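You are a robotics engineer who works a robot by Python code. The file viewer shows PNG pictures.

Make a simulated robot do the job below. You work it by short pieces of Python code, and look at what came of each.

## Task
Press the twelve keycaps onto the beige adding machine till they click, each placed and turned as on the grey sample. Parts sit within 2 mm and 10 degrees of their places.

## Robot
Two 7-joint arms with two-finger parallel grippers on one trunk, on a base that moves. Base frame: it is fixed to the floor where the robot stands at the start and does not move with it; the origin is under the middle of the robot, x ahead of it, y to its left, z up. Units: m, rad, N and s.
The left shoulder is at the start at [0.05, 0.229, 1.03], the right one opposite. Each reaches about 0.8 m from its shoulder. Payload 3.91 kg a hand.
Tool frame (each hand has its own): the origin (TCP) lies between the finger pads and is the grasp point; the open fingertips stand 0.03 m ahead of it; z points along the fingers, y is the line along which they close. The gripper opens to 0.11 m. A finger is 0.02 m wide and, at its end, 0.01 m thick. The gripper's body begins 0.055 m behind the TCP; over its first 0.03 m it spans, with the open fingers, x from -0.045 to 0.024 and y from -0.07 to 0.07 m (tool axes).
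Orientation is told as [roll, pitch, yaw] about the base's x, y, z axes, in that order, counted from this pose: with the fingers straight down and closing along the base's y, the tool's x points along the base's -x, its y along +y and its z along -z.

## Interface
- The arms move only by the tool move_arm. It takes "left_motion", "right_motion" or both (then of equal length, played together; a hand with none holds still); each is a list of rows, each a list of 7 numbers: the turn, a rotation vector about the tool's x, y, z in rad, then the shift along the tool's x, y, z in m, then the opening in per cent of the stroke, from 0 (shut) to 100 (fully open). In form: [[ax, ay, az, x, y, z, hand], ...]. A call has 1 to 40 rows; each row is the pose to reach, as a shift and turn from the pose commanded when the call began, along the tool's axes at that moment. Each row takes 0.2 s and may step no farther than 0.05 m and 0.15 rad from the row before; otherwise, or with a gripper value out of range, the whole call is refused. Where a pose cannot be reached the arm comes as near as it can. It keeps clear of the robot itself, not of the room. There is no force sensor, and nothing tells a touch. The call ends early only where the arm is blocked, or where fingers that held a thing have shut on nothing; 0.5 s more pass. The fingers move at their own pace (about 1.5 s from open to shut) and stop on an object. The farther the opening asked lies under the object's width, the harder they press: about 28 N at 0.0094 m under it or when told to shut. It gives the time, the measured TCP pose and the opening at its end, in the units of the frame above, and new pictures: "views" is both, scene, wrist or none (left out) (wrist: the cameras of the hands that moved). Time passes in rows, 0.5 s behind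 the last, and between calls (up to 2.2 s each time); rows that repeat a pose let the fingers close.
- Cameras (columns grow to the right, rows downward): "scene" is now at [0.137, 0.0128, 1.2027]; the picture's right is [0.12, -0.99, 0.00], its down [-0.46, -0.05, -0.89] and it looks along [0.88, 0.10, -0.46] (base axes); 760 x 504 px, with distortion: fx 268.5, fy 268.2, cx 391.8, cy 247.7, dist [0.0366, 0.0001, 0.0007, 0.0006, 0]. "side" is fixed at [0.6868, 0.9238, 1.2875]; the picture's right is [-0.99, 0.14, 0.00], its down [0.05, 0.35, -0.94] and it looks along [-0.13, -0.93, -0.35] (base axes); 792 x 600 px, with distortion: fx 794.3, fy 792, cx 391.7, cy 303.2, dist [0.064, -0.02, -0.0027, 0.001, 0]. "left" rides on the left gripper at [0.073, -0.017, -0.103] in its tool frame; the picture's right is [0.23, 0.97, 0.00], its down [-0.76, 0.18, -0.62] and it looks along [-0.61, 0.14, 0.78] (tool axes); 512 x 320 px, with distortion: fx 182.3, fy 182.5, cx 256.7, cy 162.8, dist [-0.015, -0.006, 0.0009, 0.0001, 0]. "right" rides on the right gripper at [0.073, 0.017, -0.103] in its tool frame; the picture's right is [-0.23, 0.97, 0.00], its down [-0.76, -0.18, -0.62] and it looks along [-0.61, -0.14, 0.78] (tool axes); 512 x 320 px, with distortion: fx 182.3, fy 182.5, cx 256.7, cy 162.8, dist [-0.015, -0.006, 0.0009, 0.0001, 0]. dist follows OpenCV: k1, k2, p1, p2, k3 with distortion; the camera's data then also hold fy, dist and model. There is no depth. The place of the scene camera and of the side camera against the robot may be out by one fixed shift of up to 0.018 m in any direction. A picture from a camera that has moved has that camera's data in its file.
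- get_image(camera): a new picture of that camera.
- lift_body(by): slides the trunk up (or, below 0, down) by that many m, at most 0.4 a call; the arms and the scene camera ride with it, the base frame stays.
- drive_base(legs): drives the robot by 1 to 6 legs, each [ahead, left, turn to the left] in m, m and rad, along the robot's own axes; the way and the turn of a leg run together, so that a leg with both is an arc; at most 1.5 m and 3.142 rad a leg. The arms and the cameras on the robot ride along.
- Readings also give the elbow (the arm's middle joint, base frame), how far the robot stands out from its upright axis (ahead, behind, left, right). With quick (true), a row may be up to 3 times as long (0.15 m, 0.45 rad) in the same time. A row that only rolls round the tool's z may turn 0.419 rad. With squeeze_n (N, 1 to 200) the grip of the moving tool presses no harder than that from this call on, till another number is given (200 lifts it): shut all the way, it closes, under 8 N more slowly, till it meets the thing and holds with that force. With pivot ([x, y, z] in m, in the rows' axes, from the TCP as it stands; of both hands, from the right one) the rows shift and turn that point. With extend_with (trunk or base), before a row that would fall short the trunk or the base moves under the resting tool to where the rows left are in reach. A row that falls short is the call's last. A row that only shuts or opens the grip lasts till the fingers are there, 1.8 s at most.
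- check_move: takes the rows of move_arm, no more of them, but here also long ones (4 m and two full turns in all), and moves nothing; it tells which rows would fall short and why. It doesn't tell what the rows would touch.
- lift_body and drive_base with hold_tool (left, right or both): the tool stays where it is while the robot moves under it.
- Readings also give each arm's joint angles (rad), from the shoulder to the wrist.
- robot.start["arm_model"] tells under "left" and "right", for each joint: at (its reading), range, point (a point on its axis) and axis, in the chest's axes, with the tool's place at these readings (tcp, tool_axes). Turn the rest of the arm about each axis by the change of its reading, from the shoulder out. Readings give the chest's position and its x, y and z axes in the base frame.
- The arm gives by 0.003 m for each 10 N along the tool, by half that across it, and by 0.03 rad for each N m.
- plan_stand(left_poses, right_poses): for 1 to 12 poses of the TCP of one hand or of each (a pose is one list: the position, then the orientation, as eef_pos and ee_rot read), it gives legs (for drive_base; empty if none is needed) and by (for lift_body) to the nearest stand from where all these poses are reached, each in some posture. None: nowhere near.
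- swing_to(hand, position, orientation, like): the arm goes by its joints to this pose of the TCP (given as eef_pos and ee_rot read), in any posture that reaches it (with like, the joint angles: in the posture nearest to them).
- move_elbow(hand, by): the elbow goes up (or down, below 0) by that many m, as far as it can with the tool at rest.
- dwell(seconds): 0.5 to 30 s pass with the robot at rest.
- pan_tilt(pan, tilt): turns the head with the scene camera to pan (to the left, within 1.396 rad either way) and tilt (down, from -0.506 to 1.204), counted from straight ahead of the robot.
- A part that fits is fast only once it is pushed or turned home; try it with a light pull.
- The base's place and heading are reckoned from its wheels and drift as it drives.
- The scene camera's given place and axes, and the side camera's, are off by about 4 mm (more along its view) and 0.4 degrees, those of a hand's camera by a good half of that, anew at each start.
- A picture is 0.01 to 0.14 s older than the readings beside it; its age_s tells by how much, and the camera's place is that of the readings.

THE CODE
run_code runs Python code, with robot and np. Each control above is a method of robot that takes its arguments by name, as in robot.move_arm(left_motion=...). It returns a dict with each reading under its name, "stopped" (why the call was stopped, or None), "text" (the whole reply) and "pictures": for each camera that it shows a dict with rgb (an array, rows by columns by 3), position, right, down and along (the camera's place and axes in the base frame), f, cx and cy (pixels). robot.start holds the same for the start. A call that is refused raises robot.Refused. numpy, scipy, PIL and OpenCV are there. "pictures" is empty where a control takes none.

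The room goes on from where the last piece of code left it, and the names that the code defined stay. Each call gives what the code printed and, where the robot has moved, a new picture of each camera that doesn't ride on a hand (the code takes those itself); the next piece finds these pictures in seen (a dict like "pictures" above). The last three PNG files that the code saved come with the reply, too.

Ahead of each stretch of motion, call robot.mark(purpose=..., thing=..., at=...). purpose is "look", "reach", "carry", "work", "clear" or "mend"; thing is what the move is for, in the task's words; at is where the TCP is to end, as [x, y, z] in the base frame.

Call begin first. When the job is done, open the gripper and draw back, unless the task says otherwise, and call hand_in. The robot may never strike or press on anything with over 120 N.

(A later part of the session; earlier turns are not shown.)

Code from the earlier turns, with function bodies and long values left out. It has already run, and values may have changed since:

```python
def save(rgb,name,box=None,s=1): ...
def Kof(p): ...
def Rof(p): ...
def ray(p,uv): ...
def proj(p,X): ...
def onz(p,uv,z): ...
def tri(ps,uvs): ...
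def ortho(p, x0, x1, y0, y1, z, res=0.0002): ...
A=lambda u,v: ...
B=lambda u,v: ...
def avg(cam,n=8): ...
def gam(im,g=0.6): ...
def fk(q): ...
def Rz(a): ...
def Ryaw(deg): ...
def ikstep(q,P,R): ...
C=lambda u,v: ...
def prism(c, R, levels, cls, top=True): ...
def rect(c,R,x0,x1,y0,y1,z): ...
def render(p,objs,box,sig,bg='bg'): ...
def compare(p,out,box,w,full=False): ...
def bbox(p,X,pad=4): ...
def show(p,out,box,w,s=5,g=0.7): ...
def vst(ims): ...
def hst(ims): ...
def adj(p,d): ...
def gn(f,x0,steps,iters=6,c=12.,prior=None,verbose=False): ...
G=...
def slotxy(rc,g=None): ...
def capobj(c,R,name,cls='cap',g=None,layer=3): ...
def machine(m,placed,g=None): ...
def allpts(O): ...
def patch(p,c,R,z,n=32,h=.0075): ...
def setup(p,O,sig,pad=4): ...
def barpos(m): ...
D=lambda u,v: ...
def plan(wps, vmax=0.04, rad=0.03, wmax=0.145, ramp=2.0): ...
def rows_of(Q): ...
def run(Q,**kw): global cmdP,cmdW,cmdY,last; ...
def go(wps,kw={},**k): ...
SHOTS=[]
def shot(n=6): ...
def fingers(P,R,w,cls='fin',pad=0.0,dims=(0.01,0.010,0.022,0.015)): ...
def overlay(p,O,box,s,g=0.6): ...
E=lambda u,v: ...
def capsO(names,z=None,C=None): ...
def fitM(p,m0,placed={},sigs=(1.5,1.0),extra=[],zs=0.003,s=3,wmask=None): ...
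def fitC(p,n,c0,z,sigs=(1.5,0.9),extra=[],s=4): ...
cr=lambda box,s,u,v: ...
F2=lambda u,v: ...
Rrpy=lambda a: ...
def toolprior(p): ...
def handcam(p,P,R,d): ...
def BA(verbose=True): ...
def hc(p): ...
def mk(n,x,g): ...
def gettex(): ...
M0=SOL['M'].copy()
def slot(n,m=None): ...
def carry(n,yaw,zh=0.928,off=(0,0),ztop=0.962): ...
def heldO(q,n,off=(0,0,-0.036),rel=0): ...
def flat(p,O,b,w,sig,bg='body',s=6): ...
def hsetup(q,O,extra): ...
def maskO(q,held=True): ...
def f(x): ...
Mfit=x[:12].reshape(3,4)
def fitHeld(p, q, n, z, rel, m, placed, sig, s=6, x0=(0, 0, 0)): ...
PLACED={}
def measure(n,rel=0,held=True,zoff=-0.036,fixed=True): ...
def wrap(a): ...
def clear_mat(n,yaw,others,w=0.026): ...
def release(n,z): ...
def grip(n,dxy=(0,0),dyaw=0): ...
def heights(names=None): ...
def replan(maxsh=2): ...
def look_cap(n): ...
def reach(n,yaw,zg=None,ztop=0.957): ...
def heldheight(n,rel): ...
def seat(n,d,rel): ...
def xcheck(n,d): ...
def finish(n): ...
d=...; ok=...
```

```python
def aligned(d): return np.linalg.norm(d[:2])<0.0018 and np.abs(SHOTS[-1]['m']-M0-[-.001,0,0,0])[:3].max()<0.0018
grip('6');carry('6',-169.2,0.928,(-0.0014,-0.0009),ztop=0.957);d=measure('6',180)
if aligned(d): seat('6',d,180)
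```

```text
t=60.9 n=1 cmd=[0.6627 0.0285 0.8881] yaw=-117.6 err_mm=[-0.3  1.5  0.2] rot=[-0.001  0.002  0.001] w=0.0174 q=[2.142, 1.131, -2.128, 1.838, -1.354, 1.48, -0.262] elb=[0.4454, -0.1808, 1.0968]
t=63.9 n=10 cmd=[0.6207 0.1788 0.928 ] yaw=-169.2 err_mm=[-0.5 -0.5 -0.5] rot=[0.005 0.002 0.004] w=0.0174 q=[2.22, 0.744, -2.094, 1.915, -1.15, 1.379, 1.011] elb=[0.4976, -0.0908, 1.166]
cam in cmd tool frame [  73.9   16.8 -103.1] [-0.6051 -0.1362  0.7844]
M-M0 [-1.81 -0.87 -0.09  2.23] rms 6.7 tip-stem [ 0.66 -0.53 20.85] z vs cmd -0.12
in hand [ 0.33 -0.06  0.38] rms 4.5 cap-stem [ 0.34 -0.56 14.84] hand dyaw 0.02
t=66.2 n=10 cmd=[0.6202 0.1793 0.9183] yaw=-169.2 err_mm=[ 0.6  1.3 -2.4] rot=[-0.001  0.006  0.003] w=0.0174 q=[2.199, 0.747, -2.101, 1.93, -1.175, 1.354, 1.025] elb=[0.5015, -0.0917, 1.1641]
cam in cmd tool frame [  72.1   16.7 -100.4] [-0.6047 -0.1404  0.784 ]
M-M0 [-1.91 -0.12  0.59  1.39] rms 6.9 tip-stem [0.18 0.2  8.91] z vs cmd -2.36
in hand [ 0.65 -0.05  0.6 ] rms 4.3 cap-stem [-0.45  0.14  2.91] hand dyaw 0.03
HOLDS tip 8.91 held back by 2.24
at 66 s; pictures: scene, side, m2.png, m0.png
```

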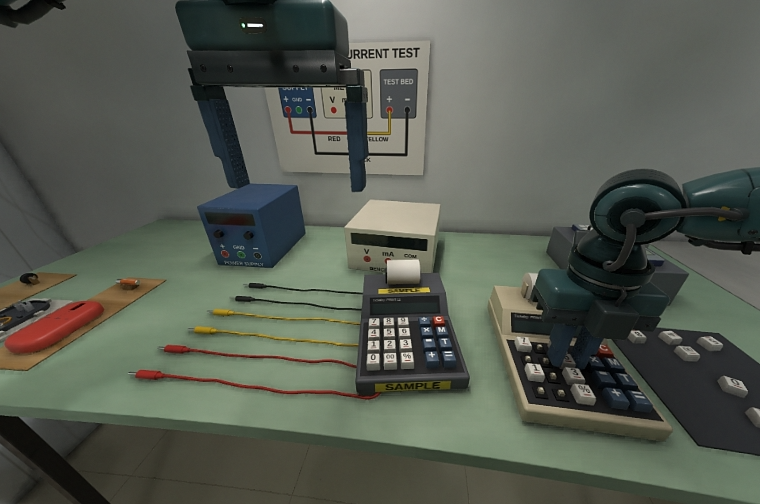

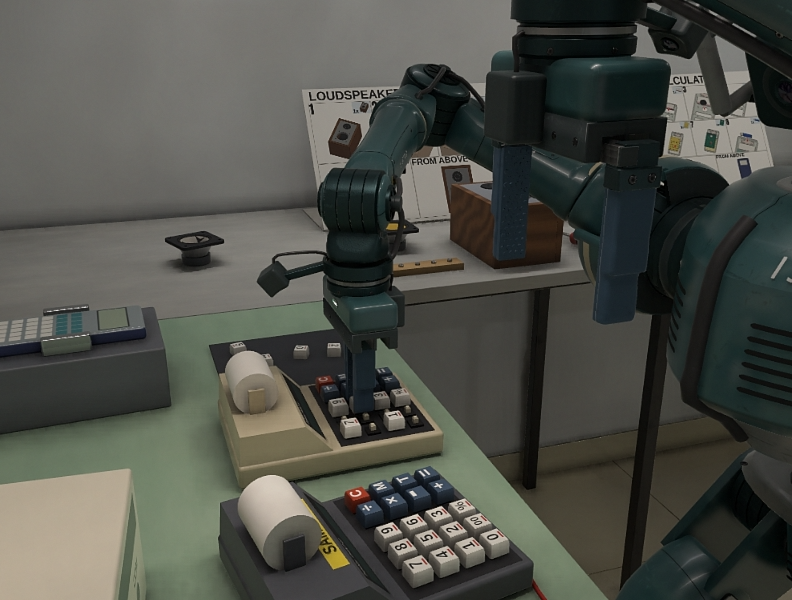

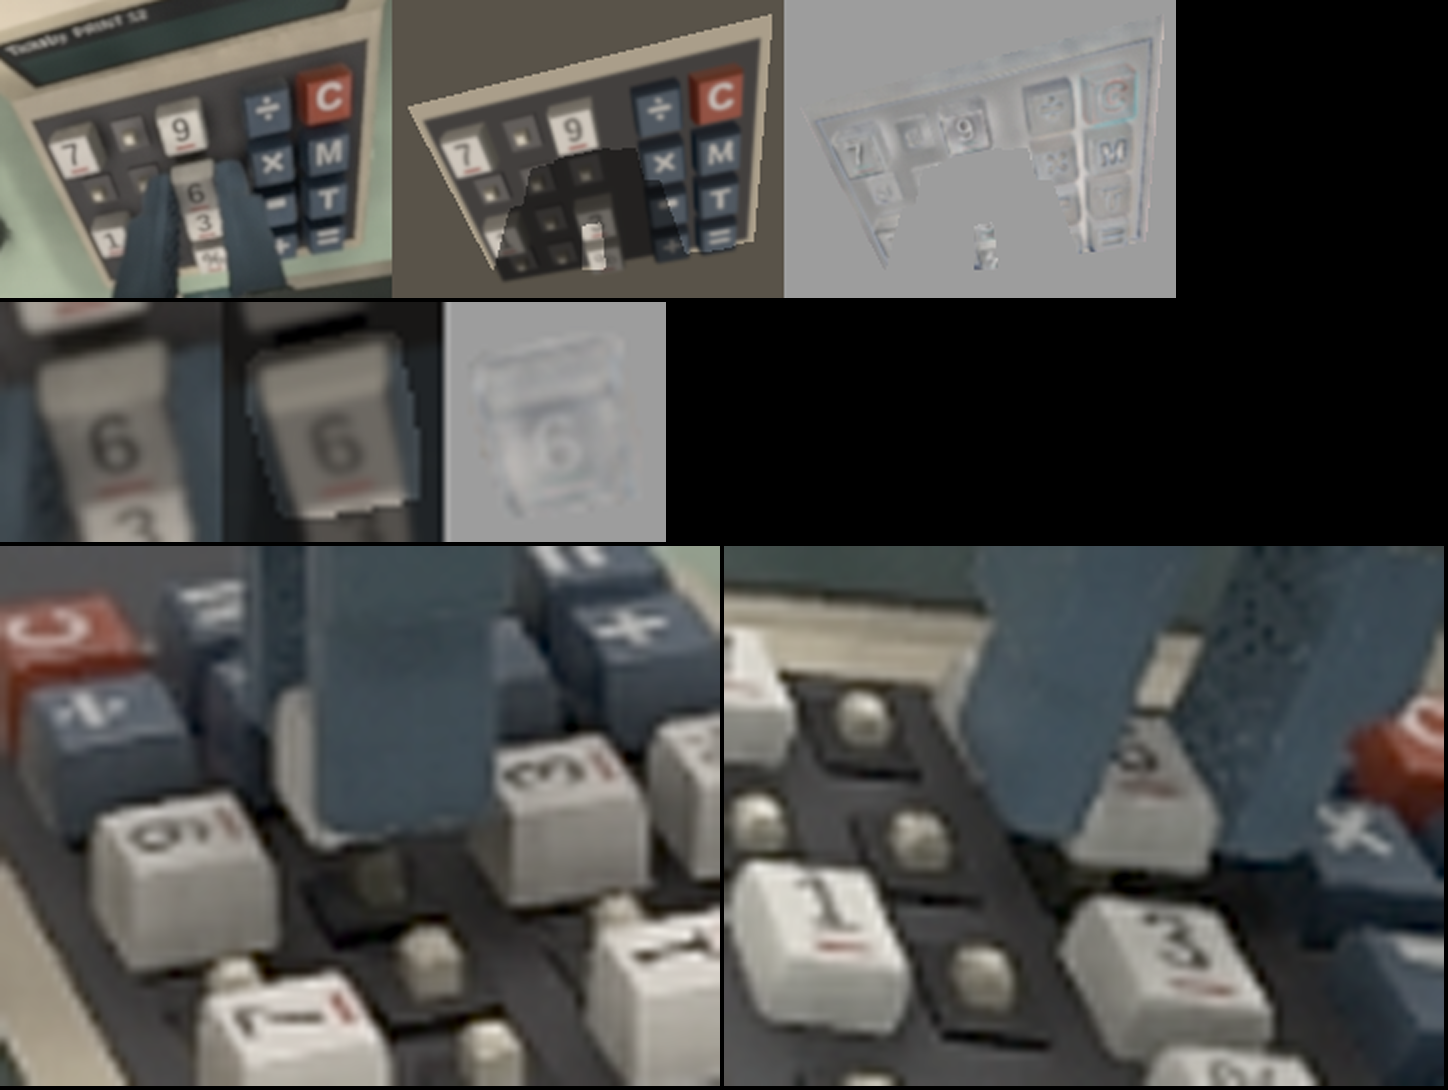

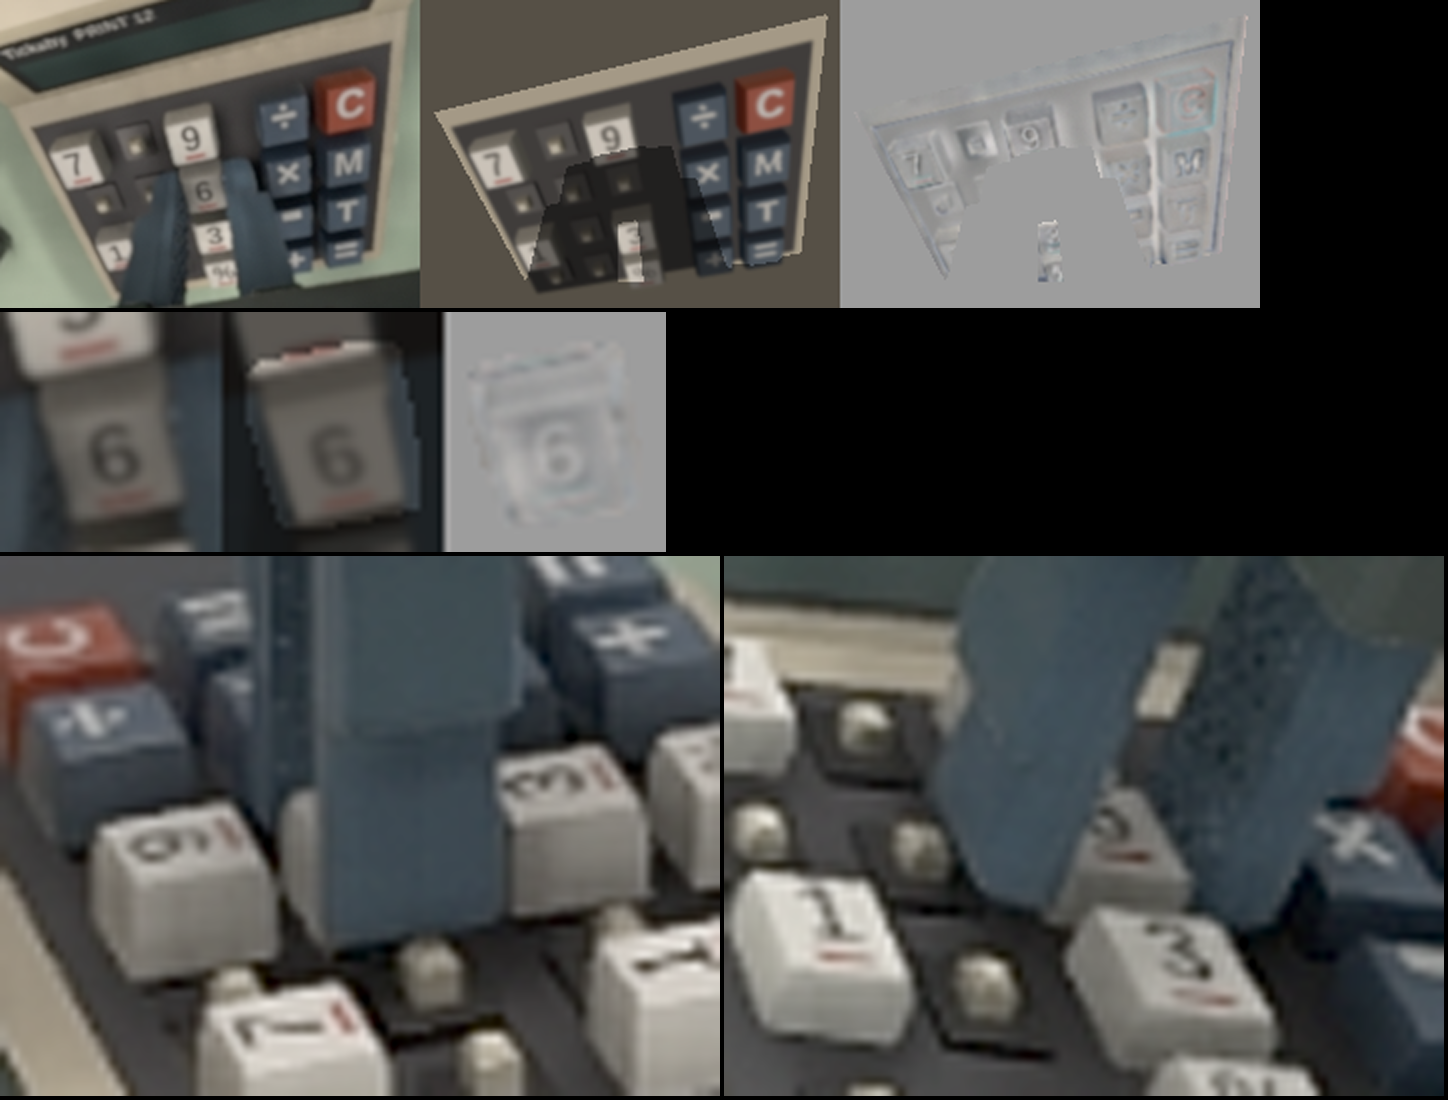

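```python
def go(wps,kw={},**k):
    Q=plan(wps,**k);t=robot.check_move(right_motion=rows_of(Q))['text']
    if 'every row is in reach' not in t: print(t);raise RuntimeError('reach')
    return run(Q,**kw)
finish('6');OFFM=np.array([-0.0005,-0.0014]);ok,d=reach('2',-94.9);print(ok);heights()
if ok:
    grip('2');carry('2',-259.2,0.9285,(-0.0010,-0.0002),ztop=0.957);d=measure('2',270)
```

```text
t=67.5 n=2 cmd=[0.6202 0.1793 0.9161] yaw=-169.2 err_mm=[ 0.4  1.1 -0.2] rot=[ 0.002 -0.003  0.003] w=0.021 q=[2.196, 0.744, -2.1, 1.923, -1.169, 1.361, 1.019] elb=[0.4986, -0.0891, 1.1626]
t=70.7 n=14 cmd=[ 0.6339 -0.0292  0.8881] yaw=-94.9 err_mm=[-1.2  0.8 -0.1] rot=[-0.002 -0.005 -0.004] w=0.0252 q=[2.187, 1.347, -2.114, 1.916, -1.431, 1.588, -0.75] elb=[0.3982, -0.2108, 1.0668]
cam in cmd tool frame [  73.5   17.4 -102.4] [-0.6098 -0.1442  0.7793]
cap 2 seen [  0.6334  -0.029  175.2526] rms 4.8 in tool(mm) [-0.09 -0.07  0.  ] dyaw 0.2 tip z 0.858 [('2', np.float64(0.97)), ('7', np.float64(0.81))]
True
side camera (ahead, up) mm from the seat: {'7': (-0.09, 0.11), '%': (-0.49, 0.22), '1': (-0.07, 0.01), '3': (-0.03, -0.06), '9': (0.03, 0.12), '6': (-0.04, -0.01)}
t=71.2 n=1 cmd=[ 0.6339 -0.0292  0.8881] yaw=-94.9 err_mm=[-1.2  0.7 -0.3] rot=[-0.002 -0.005 -0.004] w=0.0169 q=[2.187, 1.347, -2.114, 1.916, -1.431, 1.588, -0.752] elb=[0.3982, -0.2108, 1.0668]
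t=76.2 n=23 cmd=[0.5941 0.1977 0.9285] yaw=-259.2 err_mm=[-1.5  0.5 -0.9] rot=[ 0.001  0.    -0.001] w=0.0169 q=[2.339, 0.66, -2.201, 1.988, -1.056, 1.271, 2.637] elb=[0.4875, -0.0696, 1.1963]
cam in cmd tool frame [  72.1   17.2 -102.7] [-0.6062 -0.1409  0.7827]
M-M0 [-1.31  0.66 -0.5   2.23] rms 8.3 tip-stem [-0.4  -0.5  21.56] z vs cmd 0.09
in hand [-0.61 -0.06 -0.45] rms 6.1 cap-stem [-0.23 -1.09 15.56] hand dyaw -0.24
at 76 s; pictures: scene, side, p.png, s.png, m2.png
```

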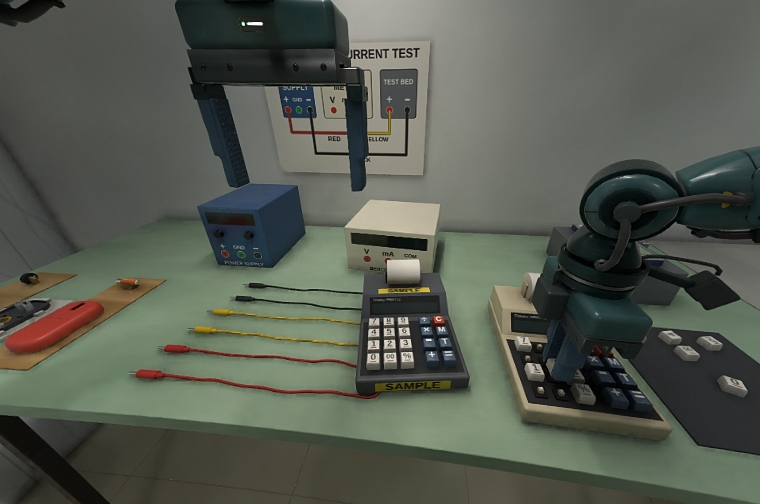

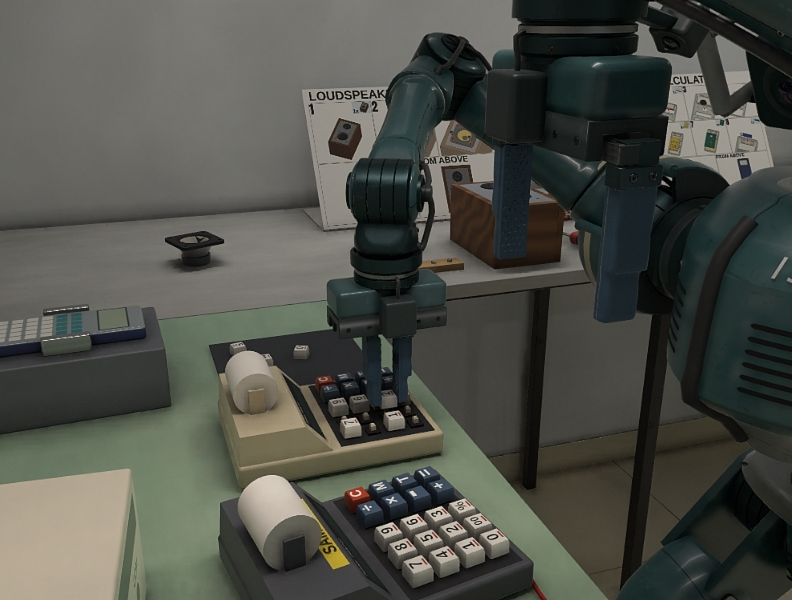

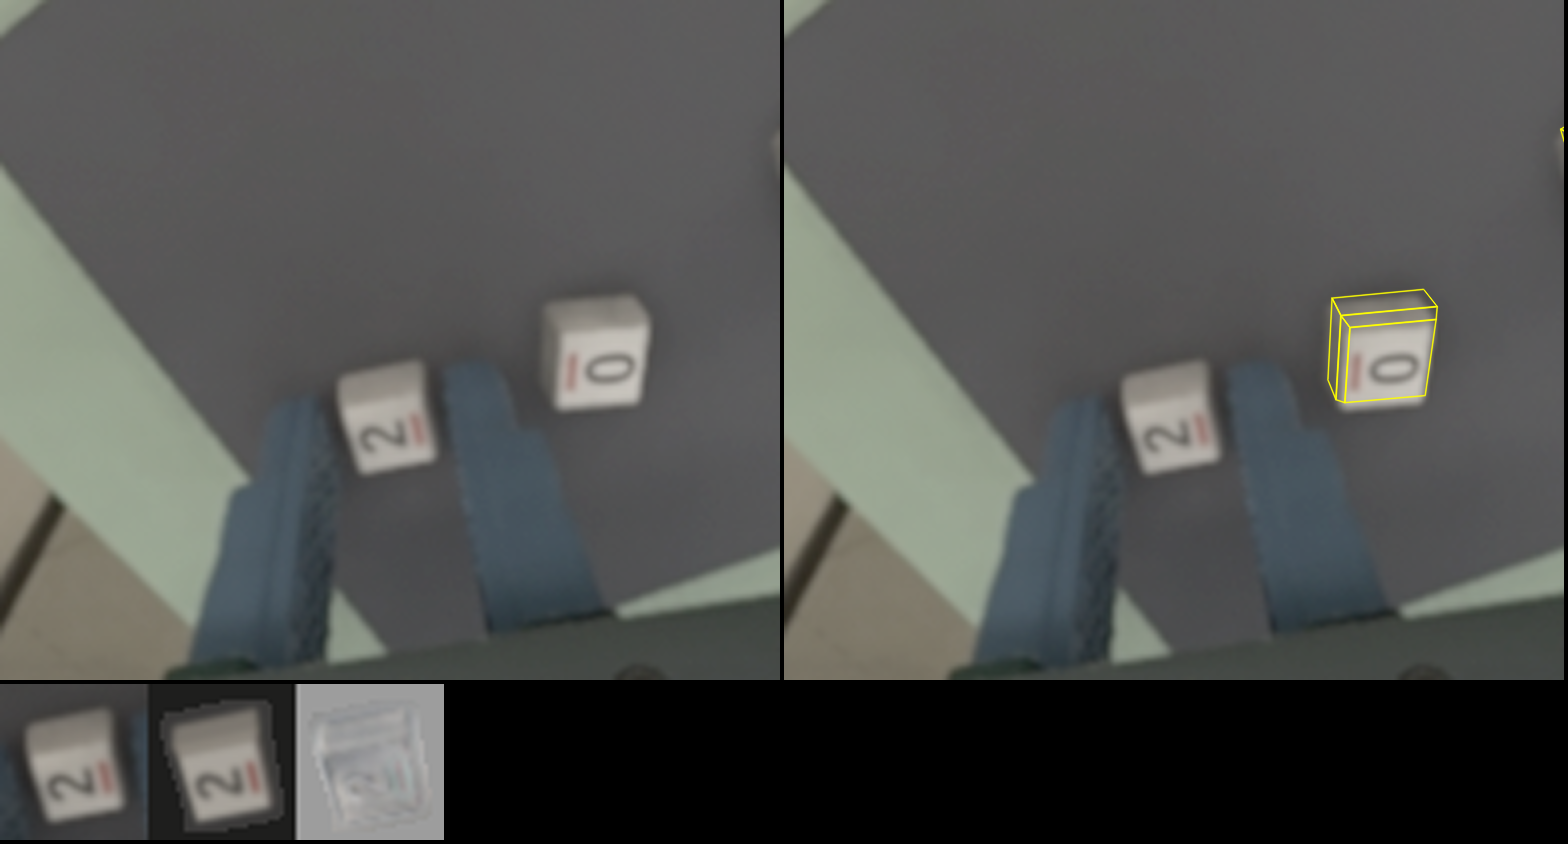

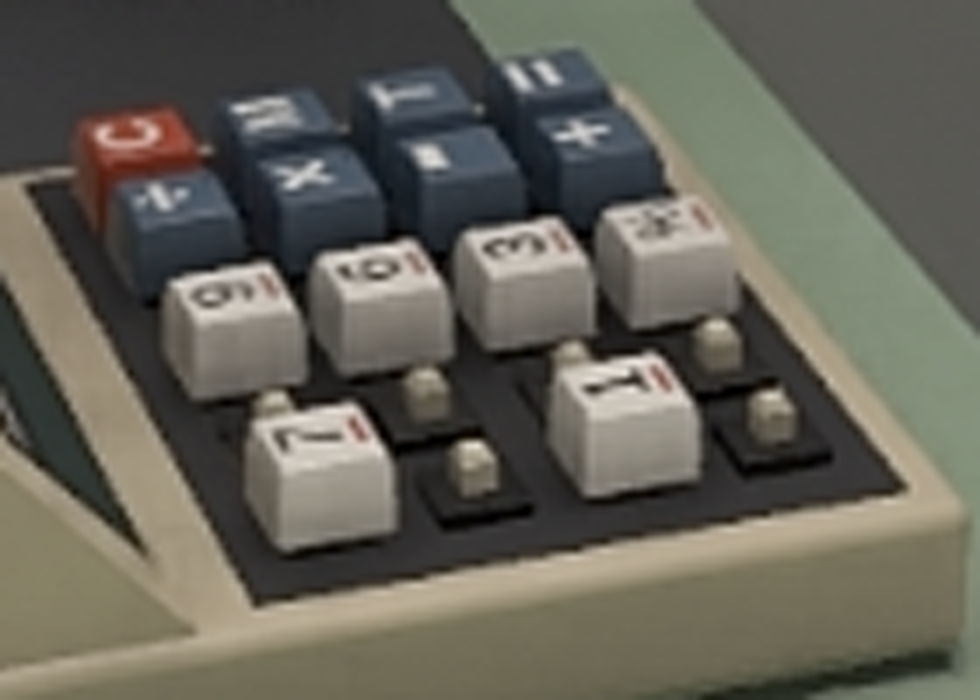

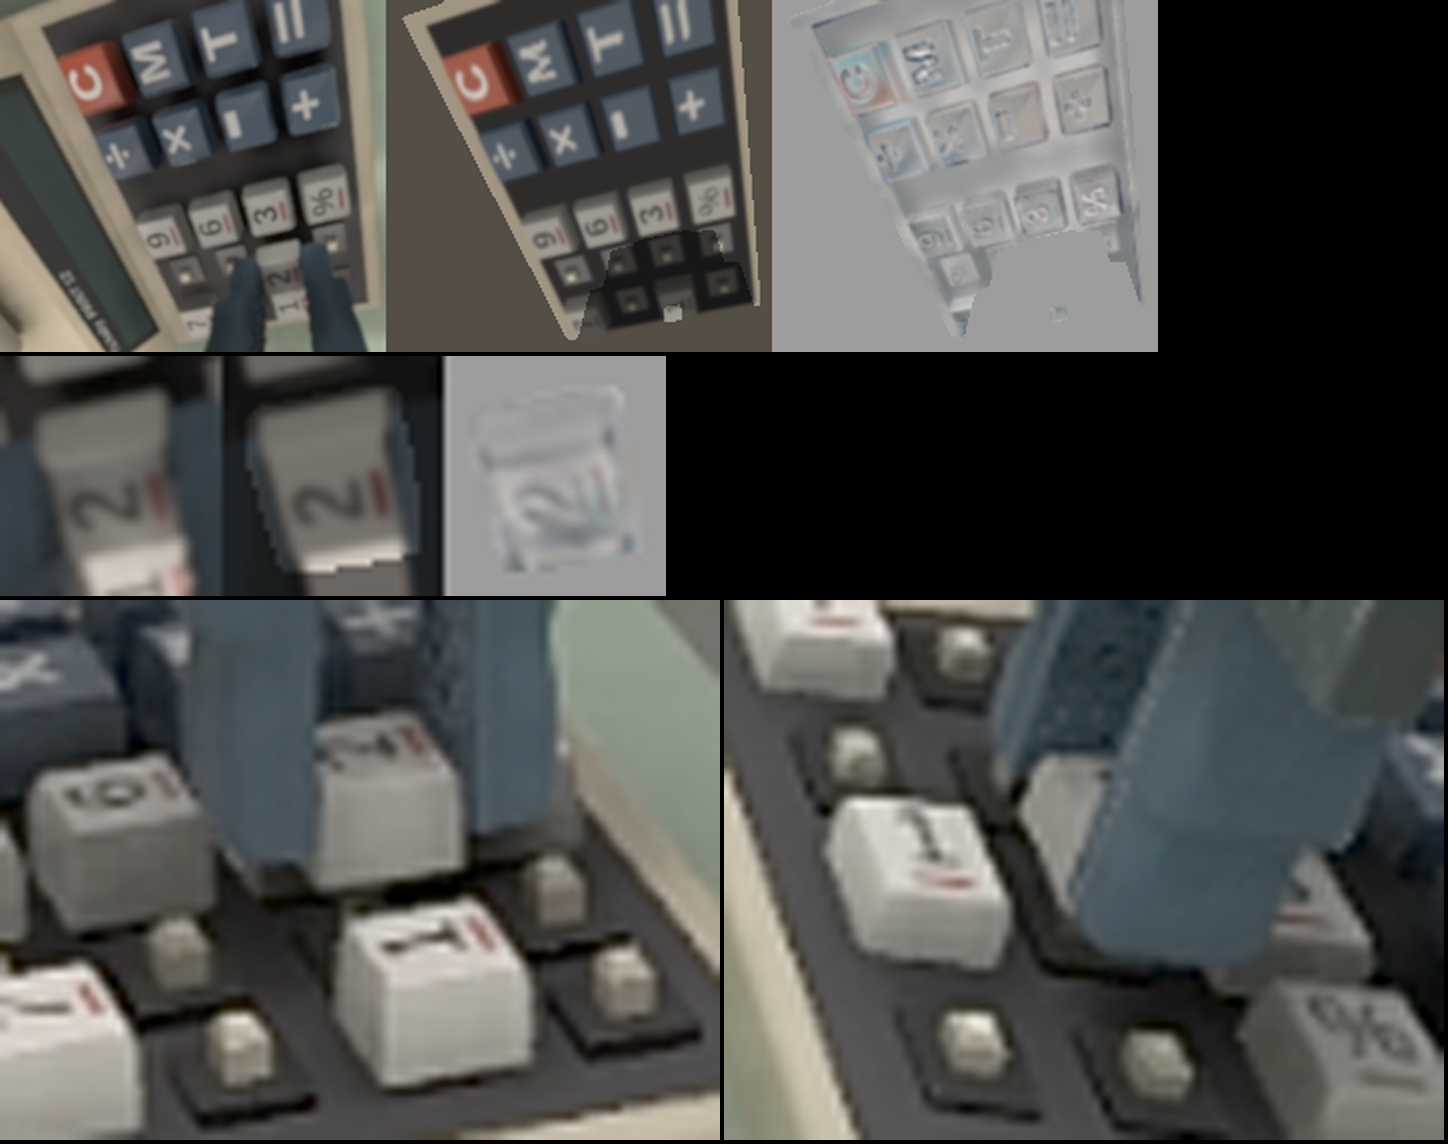

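```python
if seat('2',np.array([-0.00027,-0.00085]),270):
    finish('2');OFFM=np.array([-0.0006,-0.0002]);ok,d=reach('8',-250.7,ztop=0.96);print(ok);heights()
```

```text
t=78.4 n=10 cmd=[0.5944 0.1987 0.9183] yaw=-259.2 err_mm=[-0.4  1.4 -3.4] rot=[ 0.001 -0.001 -0.   ] w=0.0169 q=[2.316, 0.656, -2.211, 1.998, -1.08, 1.244, 2.648] elb=[0.4929, -0.0703, 1.1935]
cam in cmd tool frame [  70.9   17.3 -100.5] [-0.6069 -0.1381  0.7827]
M-M0 [-1.06  1.42  0.49  1.72] rms 8.0 tip-stem [-0.18  0.43  8.82] z vs cmd -2.45
in hand [-0.25 -0.21 -0.7 ] rms 4.9 cap-stem [0.06 0.22 2.82] hand dyaw -0.1
HOLDS tip 8.82 held back by 2.55
t=79.1 n=2 cmd=[0.5944 0.1987 0.9158] yaw=-259.2 err_mm=[-0.5  1.2  1.2] rot=[ 0.001 -0.001  0.003] w=0.0209 q=[2.314, 0.653, -2.21, 1.997, -1.08, 1.243, 2.649] elb=[0.4937, -0.0702, 1.1942]
t=81.9 n=12 cmd=[0.7394 0.0497 0.8881] yaw=-250.7 err_mm=[0.1 0.2 0.3] rot=[-0.003 -0.004  0.003] w=0.0262 q=[2.056, 0.887, -2.147, 1.484, -1.25, 1.414, 1.911] elb=[0.495, -0.1209, 1.1202]
cam in cmd tool frame [  74.2   17.  -102.6] [-0.6098 -0.1432  0.7795]
cap 8 seen [   0.7393    0.0506 -161.4619] rms 9.3 in tool(mm) [ 0.92  0.07 -0.  ] dyaw -0.8 tip z 0.8582 [('8', np.float64(0.87)), ('6', np.float64(0.83))]
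True
side camera (ahead, up) mm from the seat: {'7': (-0.1, 0.11), '%': (-0.46, 0.19), '1': (-0.07, -0.01), '3': (-0.05, -0.09), '9': (0.03, 0.12), '6': (-0.04, -0.03), '2': (-0.17, -0.16)}
at 82 s; pictures: scene, side, m0.png, p.png, s.png
```

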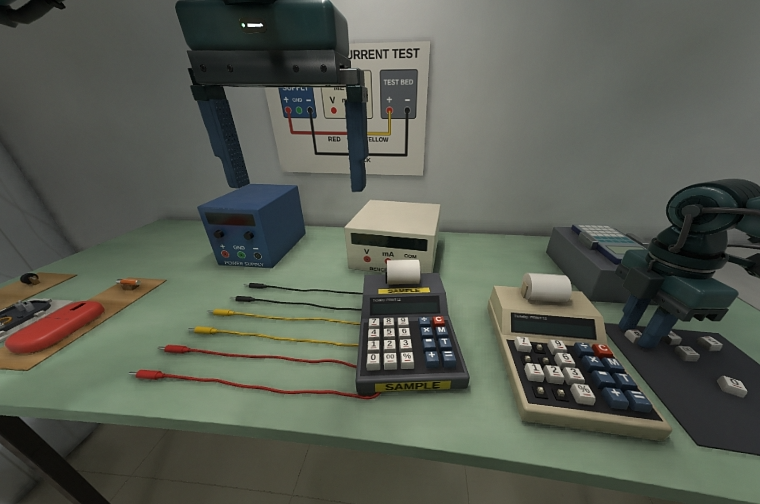

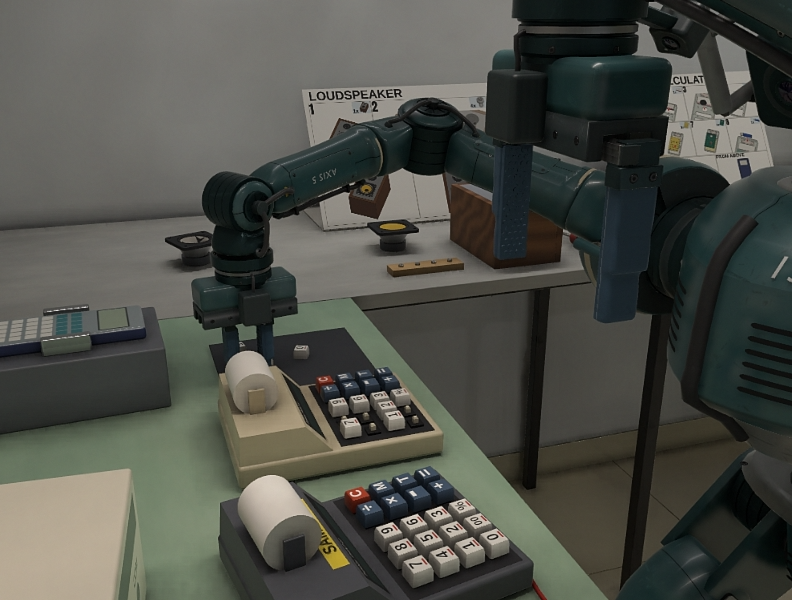

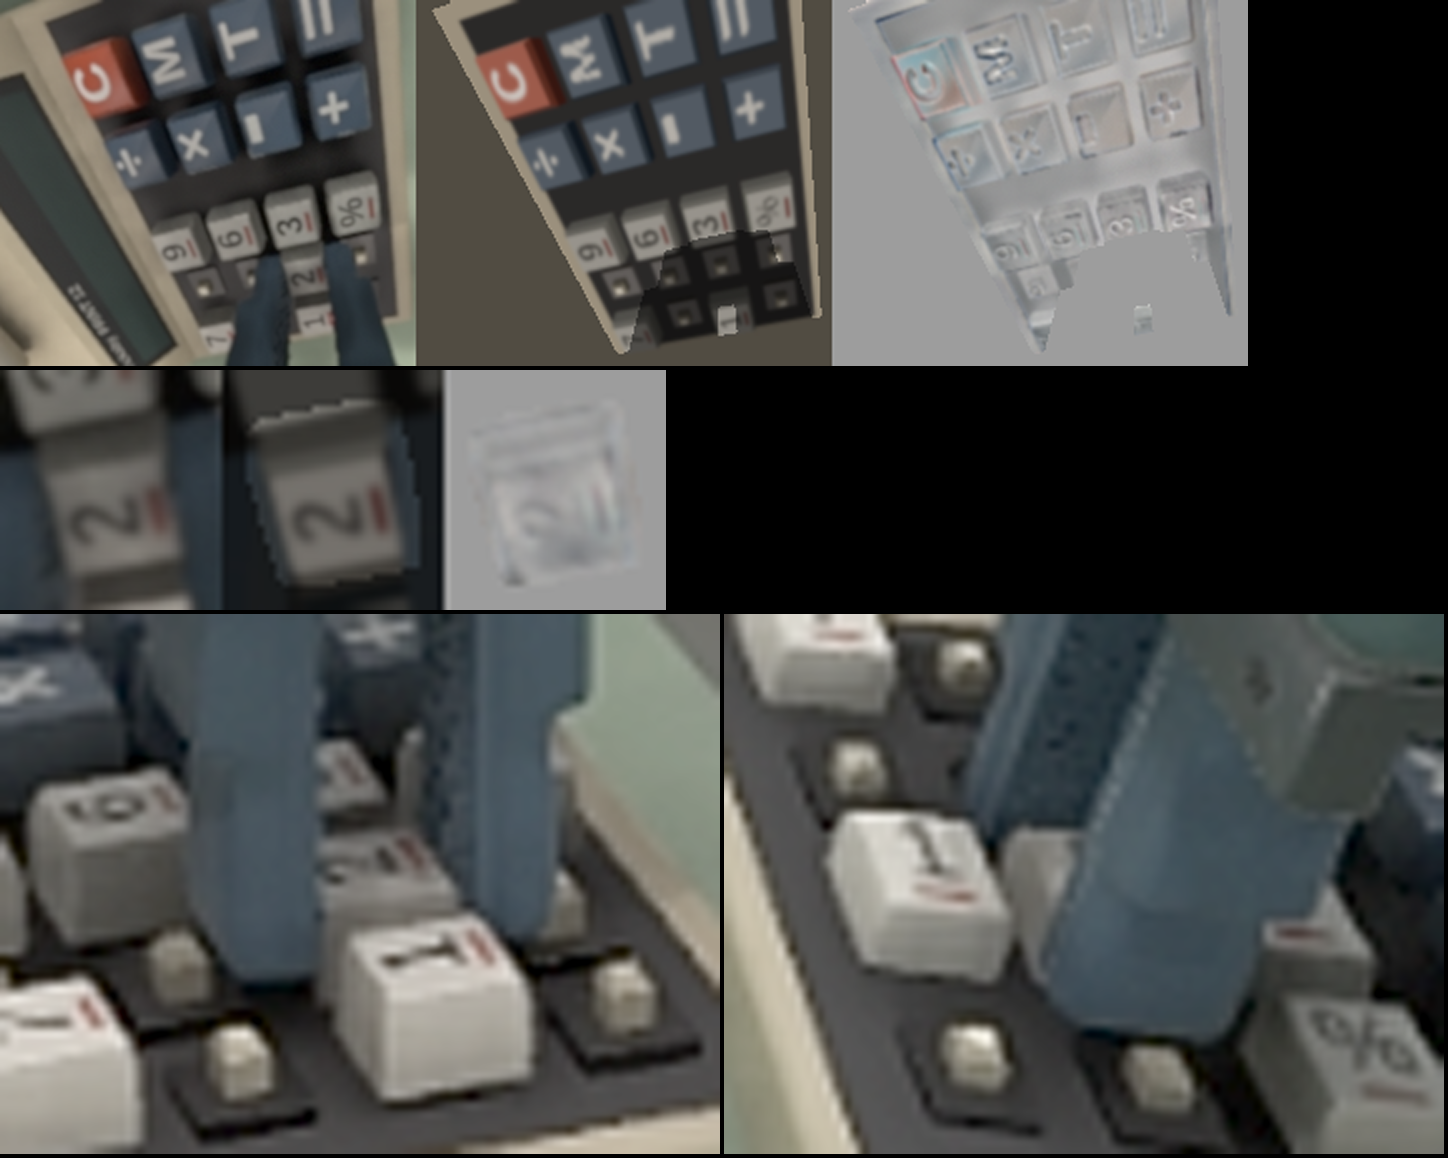

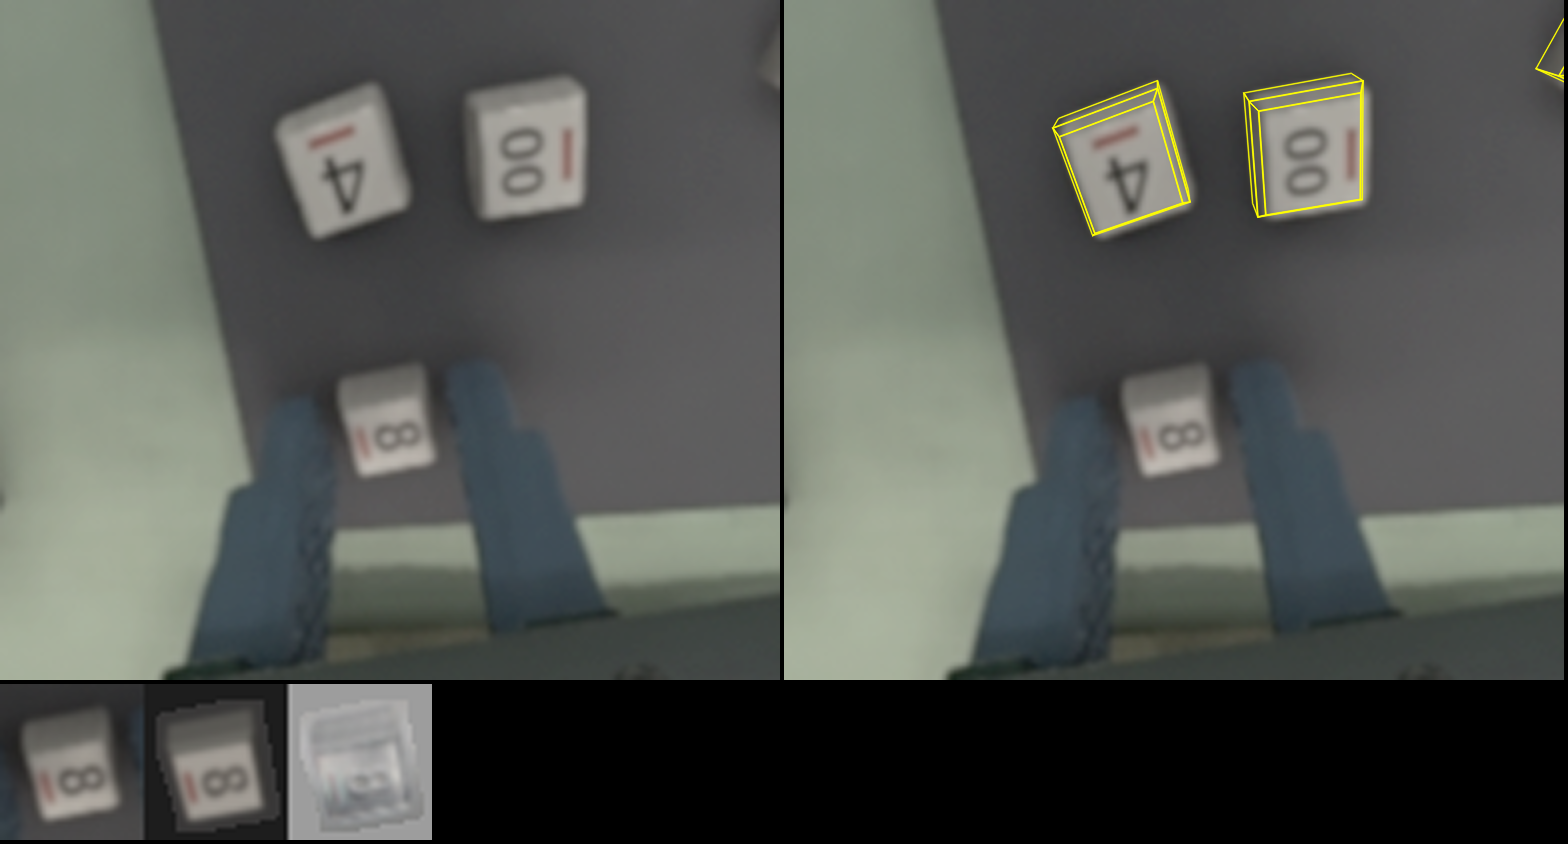

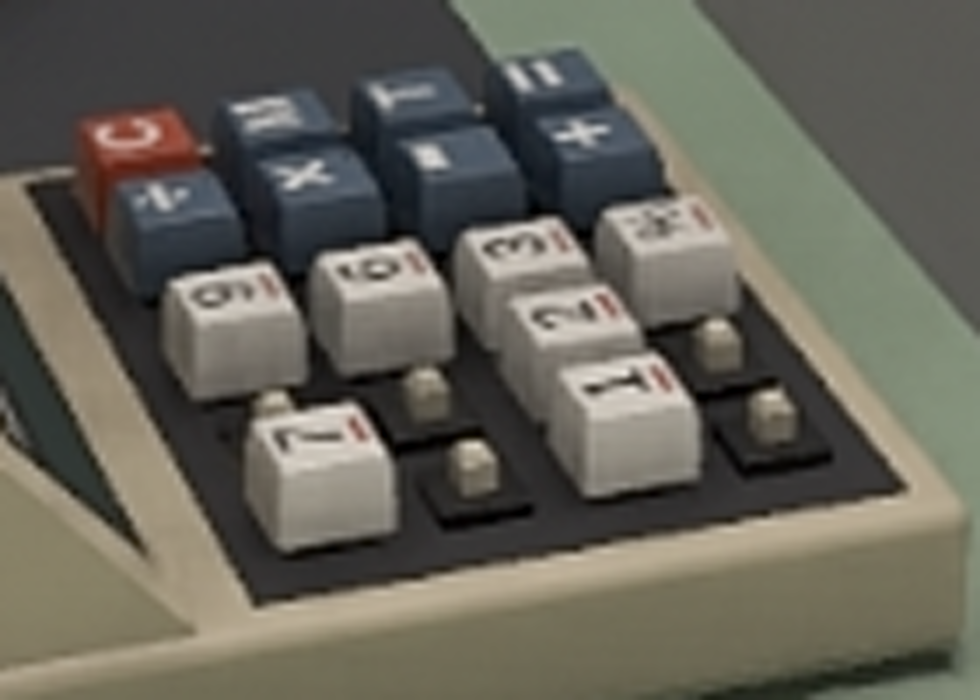

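```python
grip('8');carry('8',-79.2,0.9285,(0.0,-0.0015),ztop=0.961);d=measure('8',90);xcheck('8',d)
```

```text
t=82.4 n=1 cmd=[0.7394 0.0497 0.8881] yaw=-250.7 err_mm=[-0.3  1.1  0. ] rot=[-0.003 -0.004  0.003] w=0.0172 q=[2.056, 0.885, -2.147, 1.484, -1.25, 1.414, 1.913] elb=[0.495, -0.1209, 1.1202]
t=87.6 n=24 cmd=[0.6403 0.2051 0.9285] yaw=-79.2 err_mm=[-0.4  1.9 -1. ] rot=[-0.001  0.003  0.   ] w=0.0171 q=[1.967, 0.707, -1.798, 1.801, -1.271, 1.538, -0.51] elb=[0.5287, -0.0706, 1.123]
cam in cmd tool frame [  73.5   16.7 -102.7] [-0.6037 -0.1405  0.7847]
M-M0 [-0.58 -0.86 -0.07  1.05] rms 7.6 tip-stem [ 0.22  0.25 21.03] z vs cmd -0.44
in hand [-0.19  0.01  0.12] rms 8.6 cap-stem [ 0.19  0.46 15.03] hand dyaw -0.06
at 88 s; pictures: scene, side, m2.png, a.png
```

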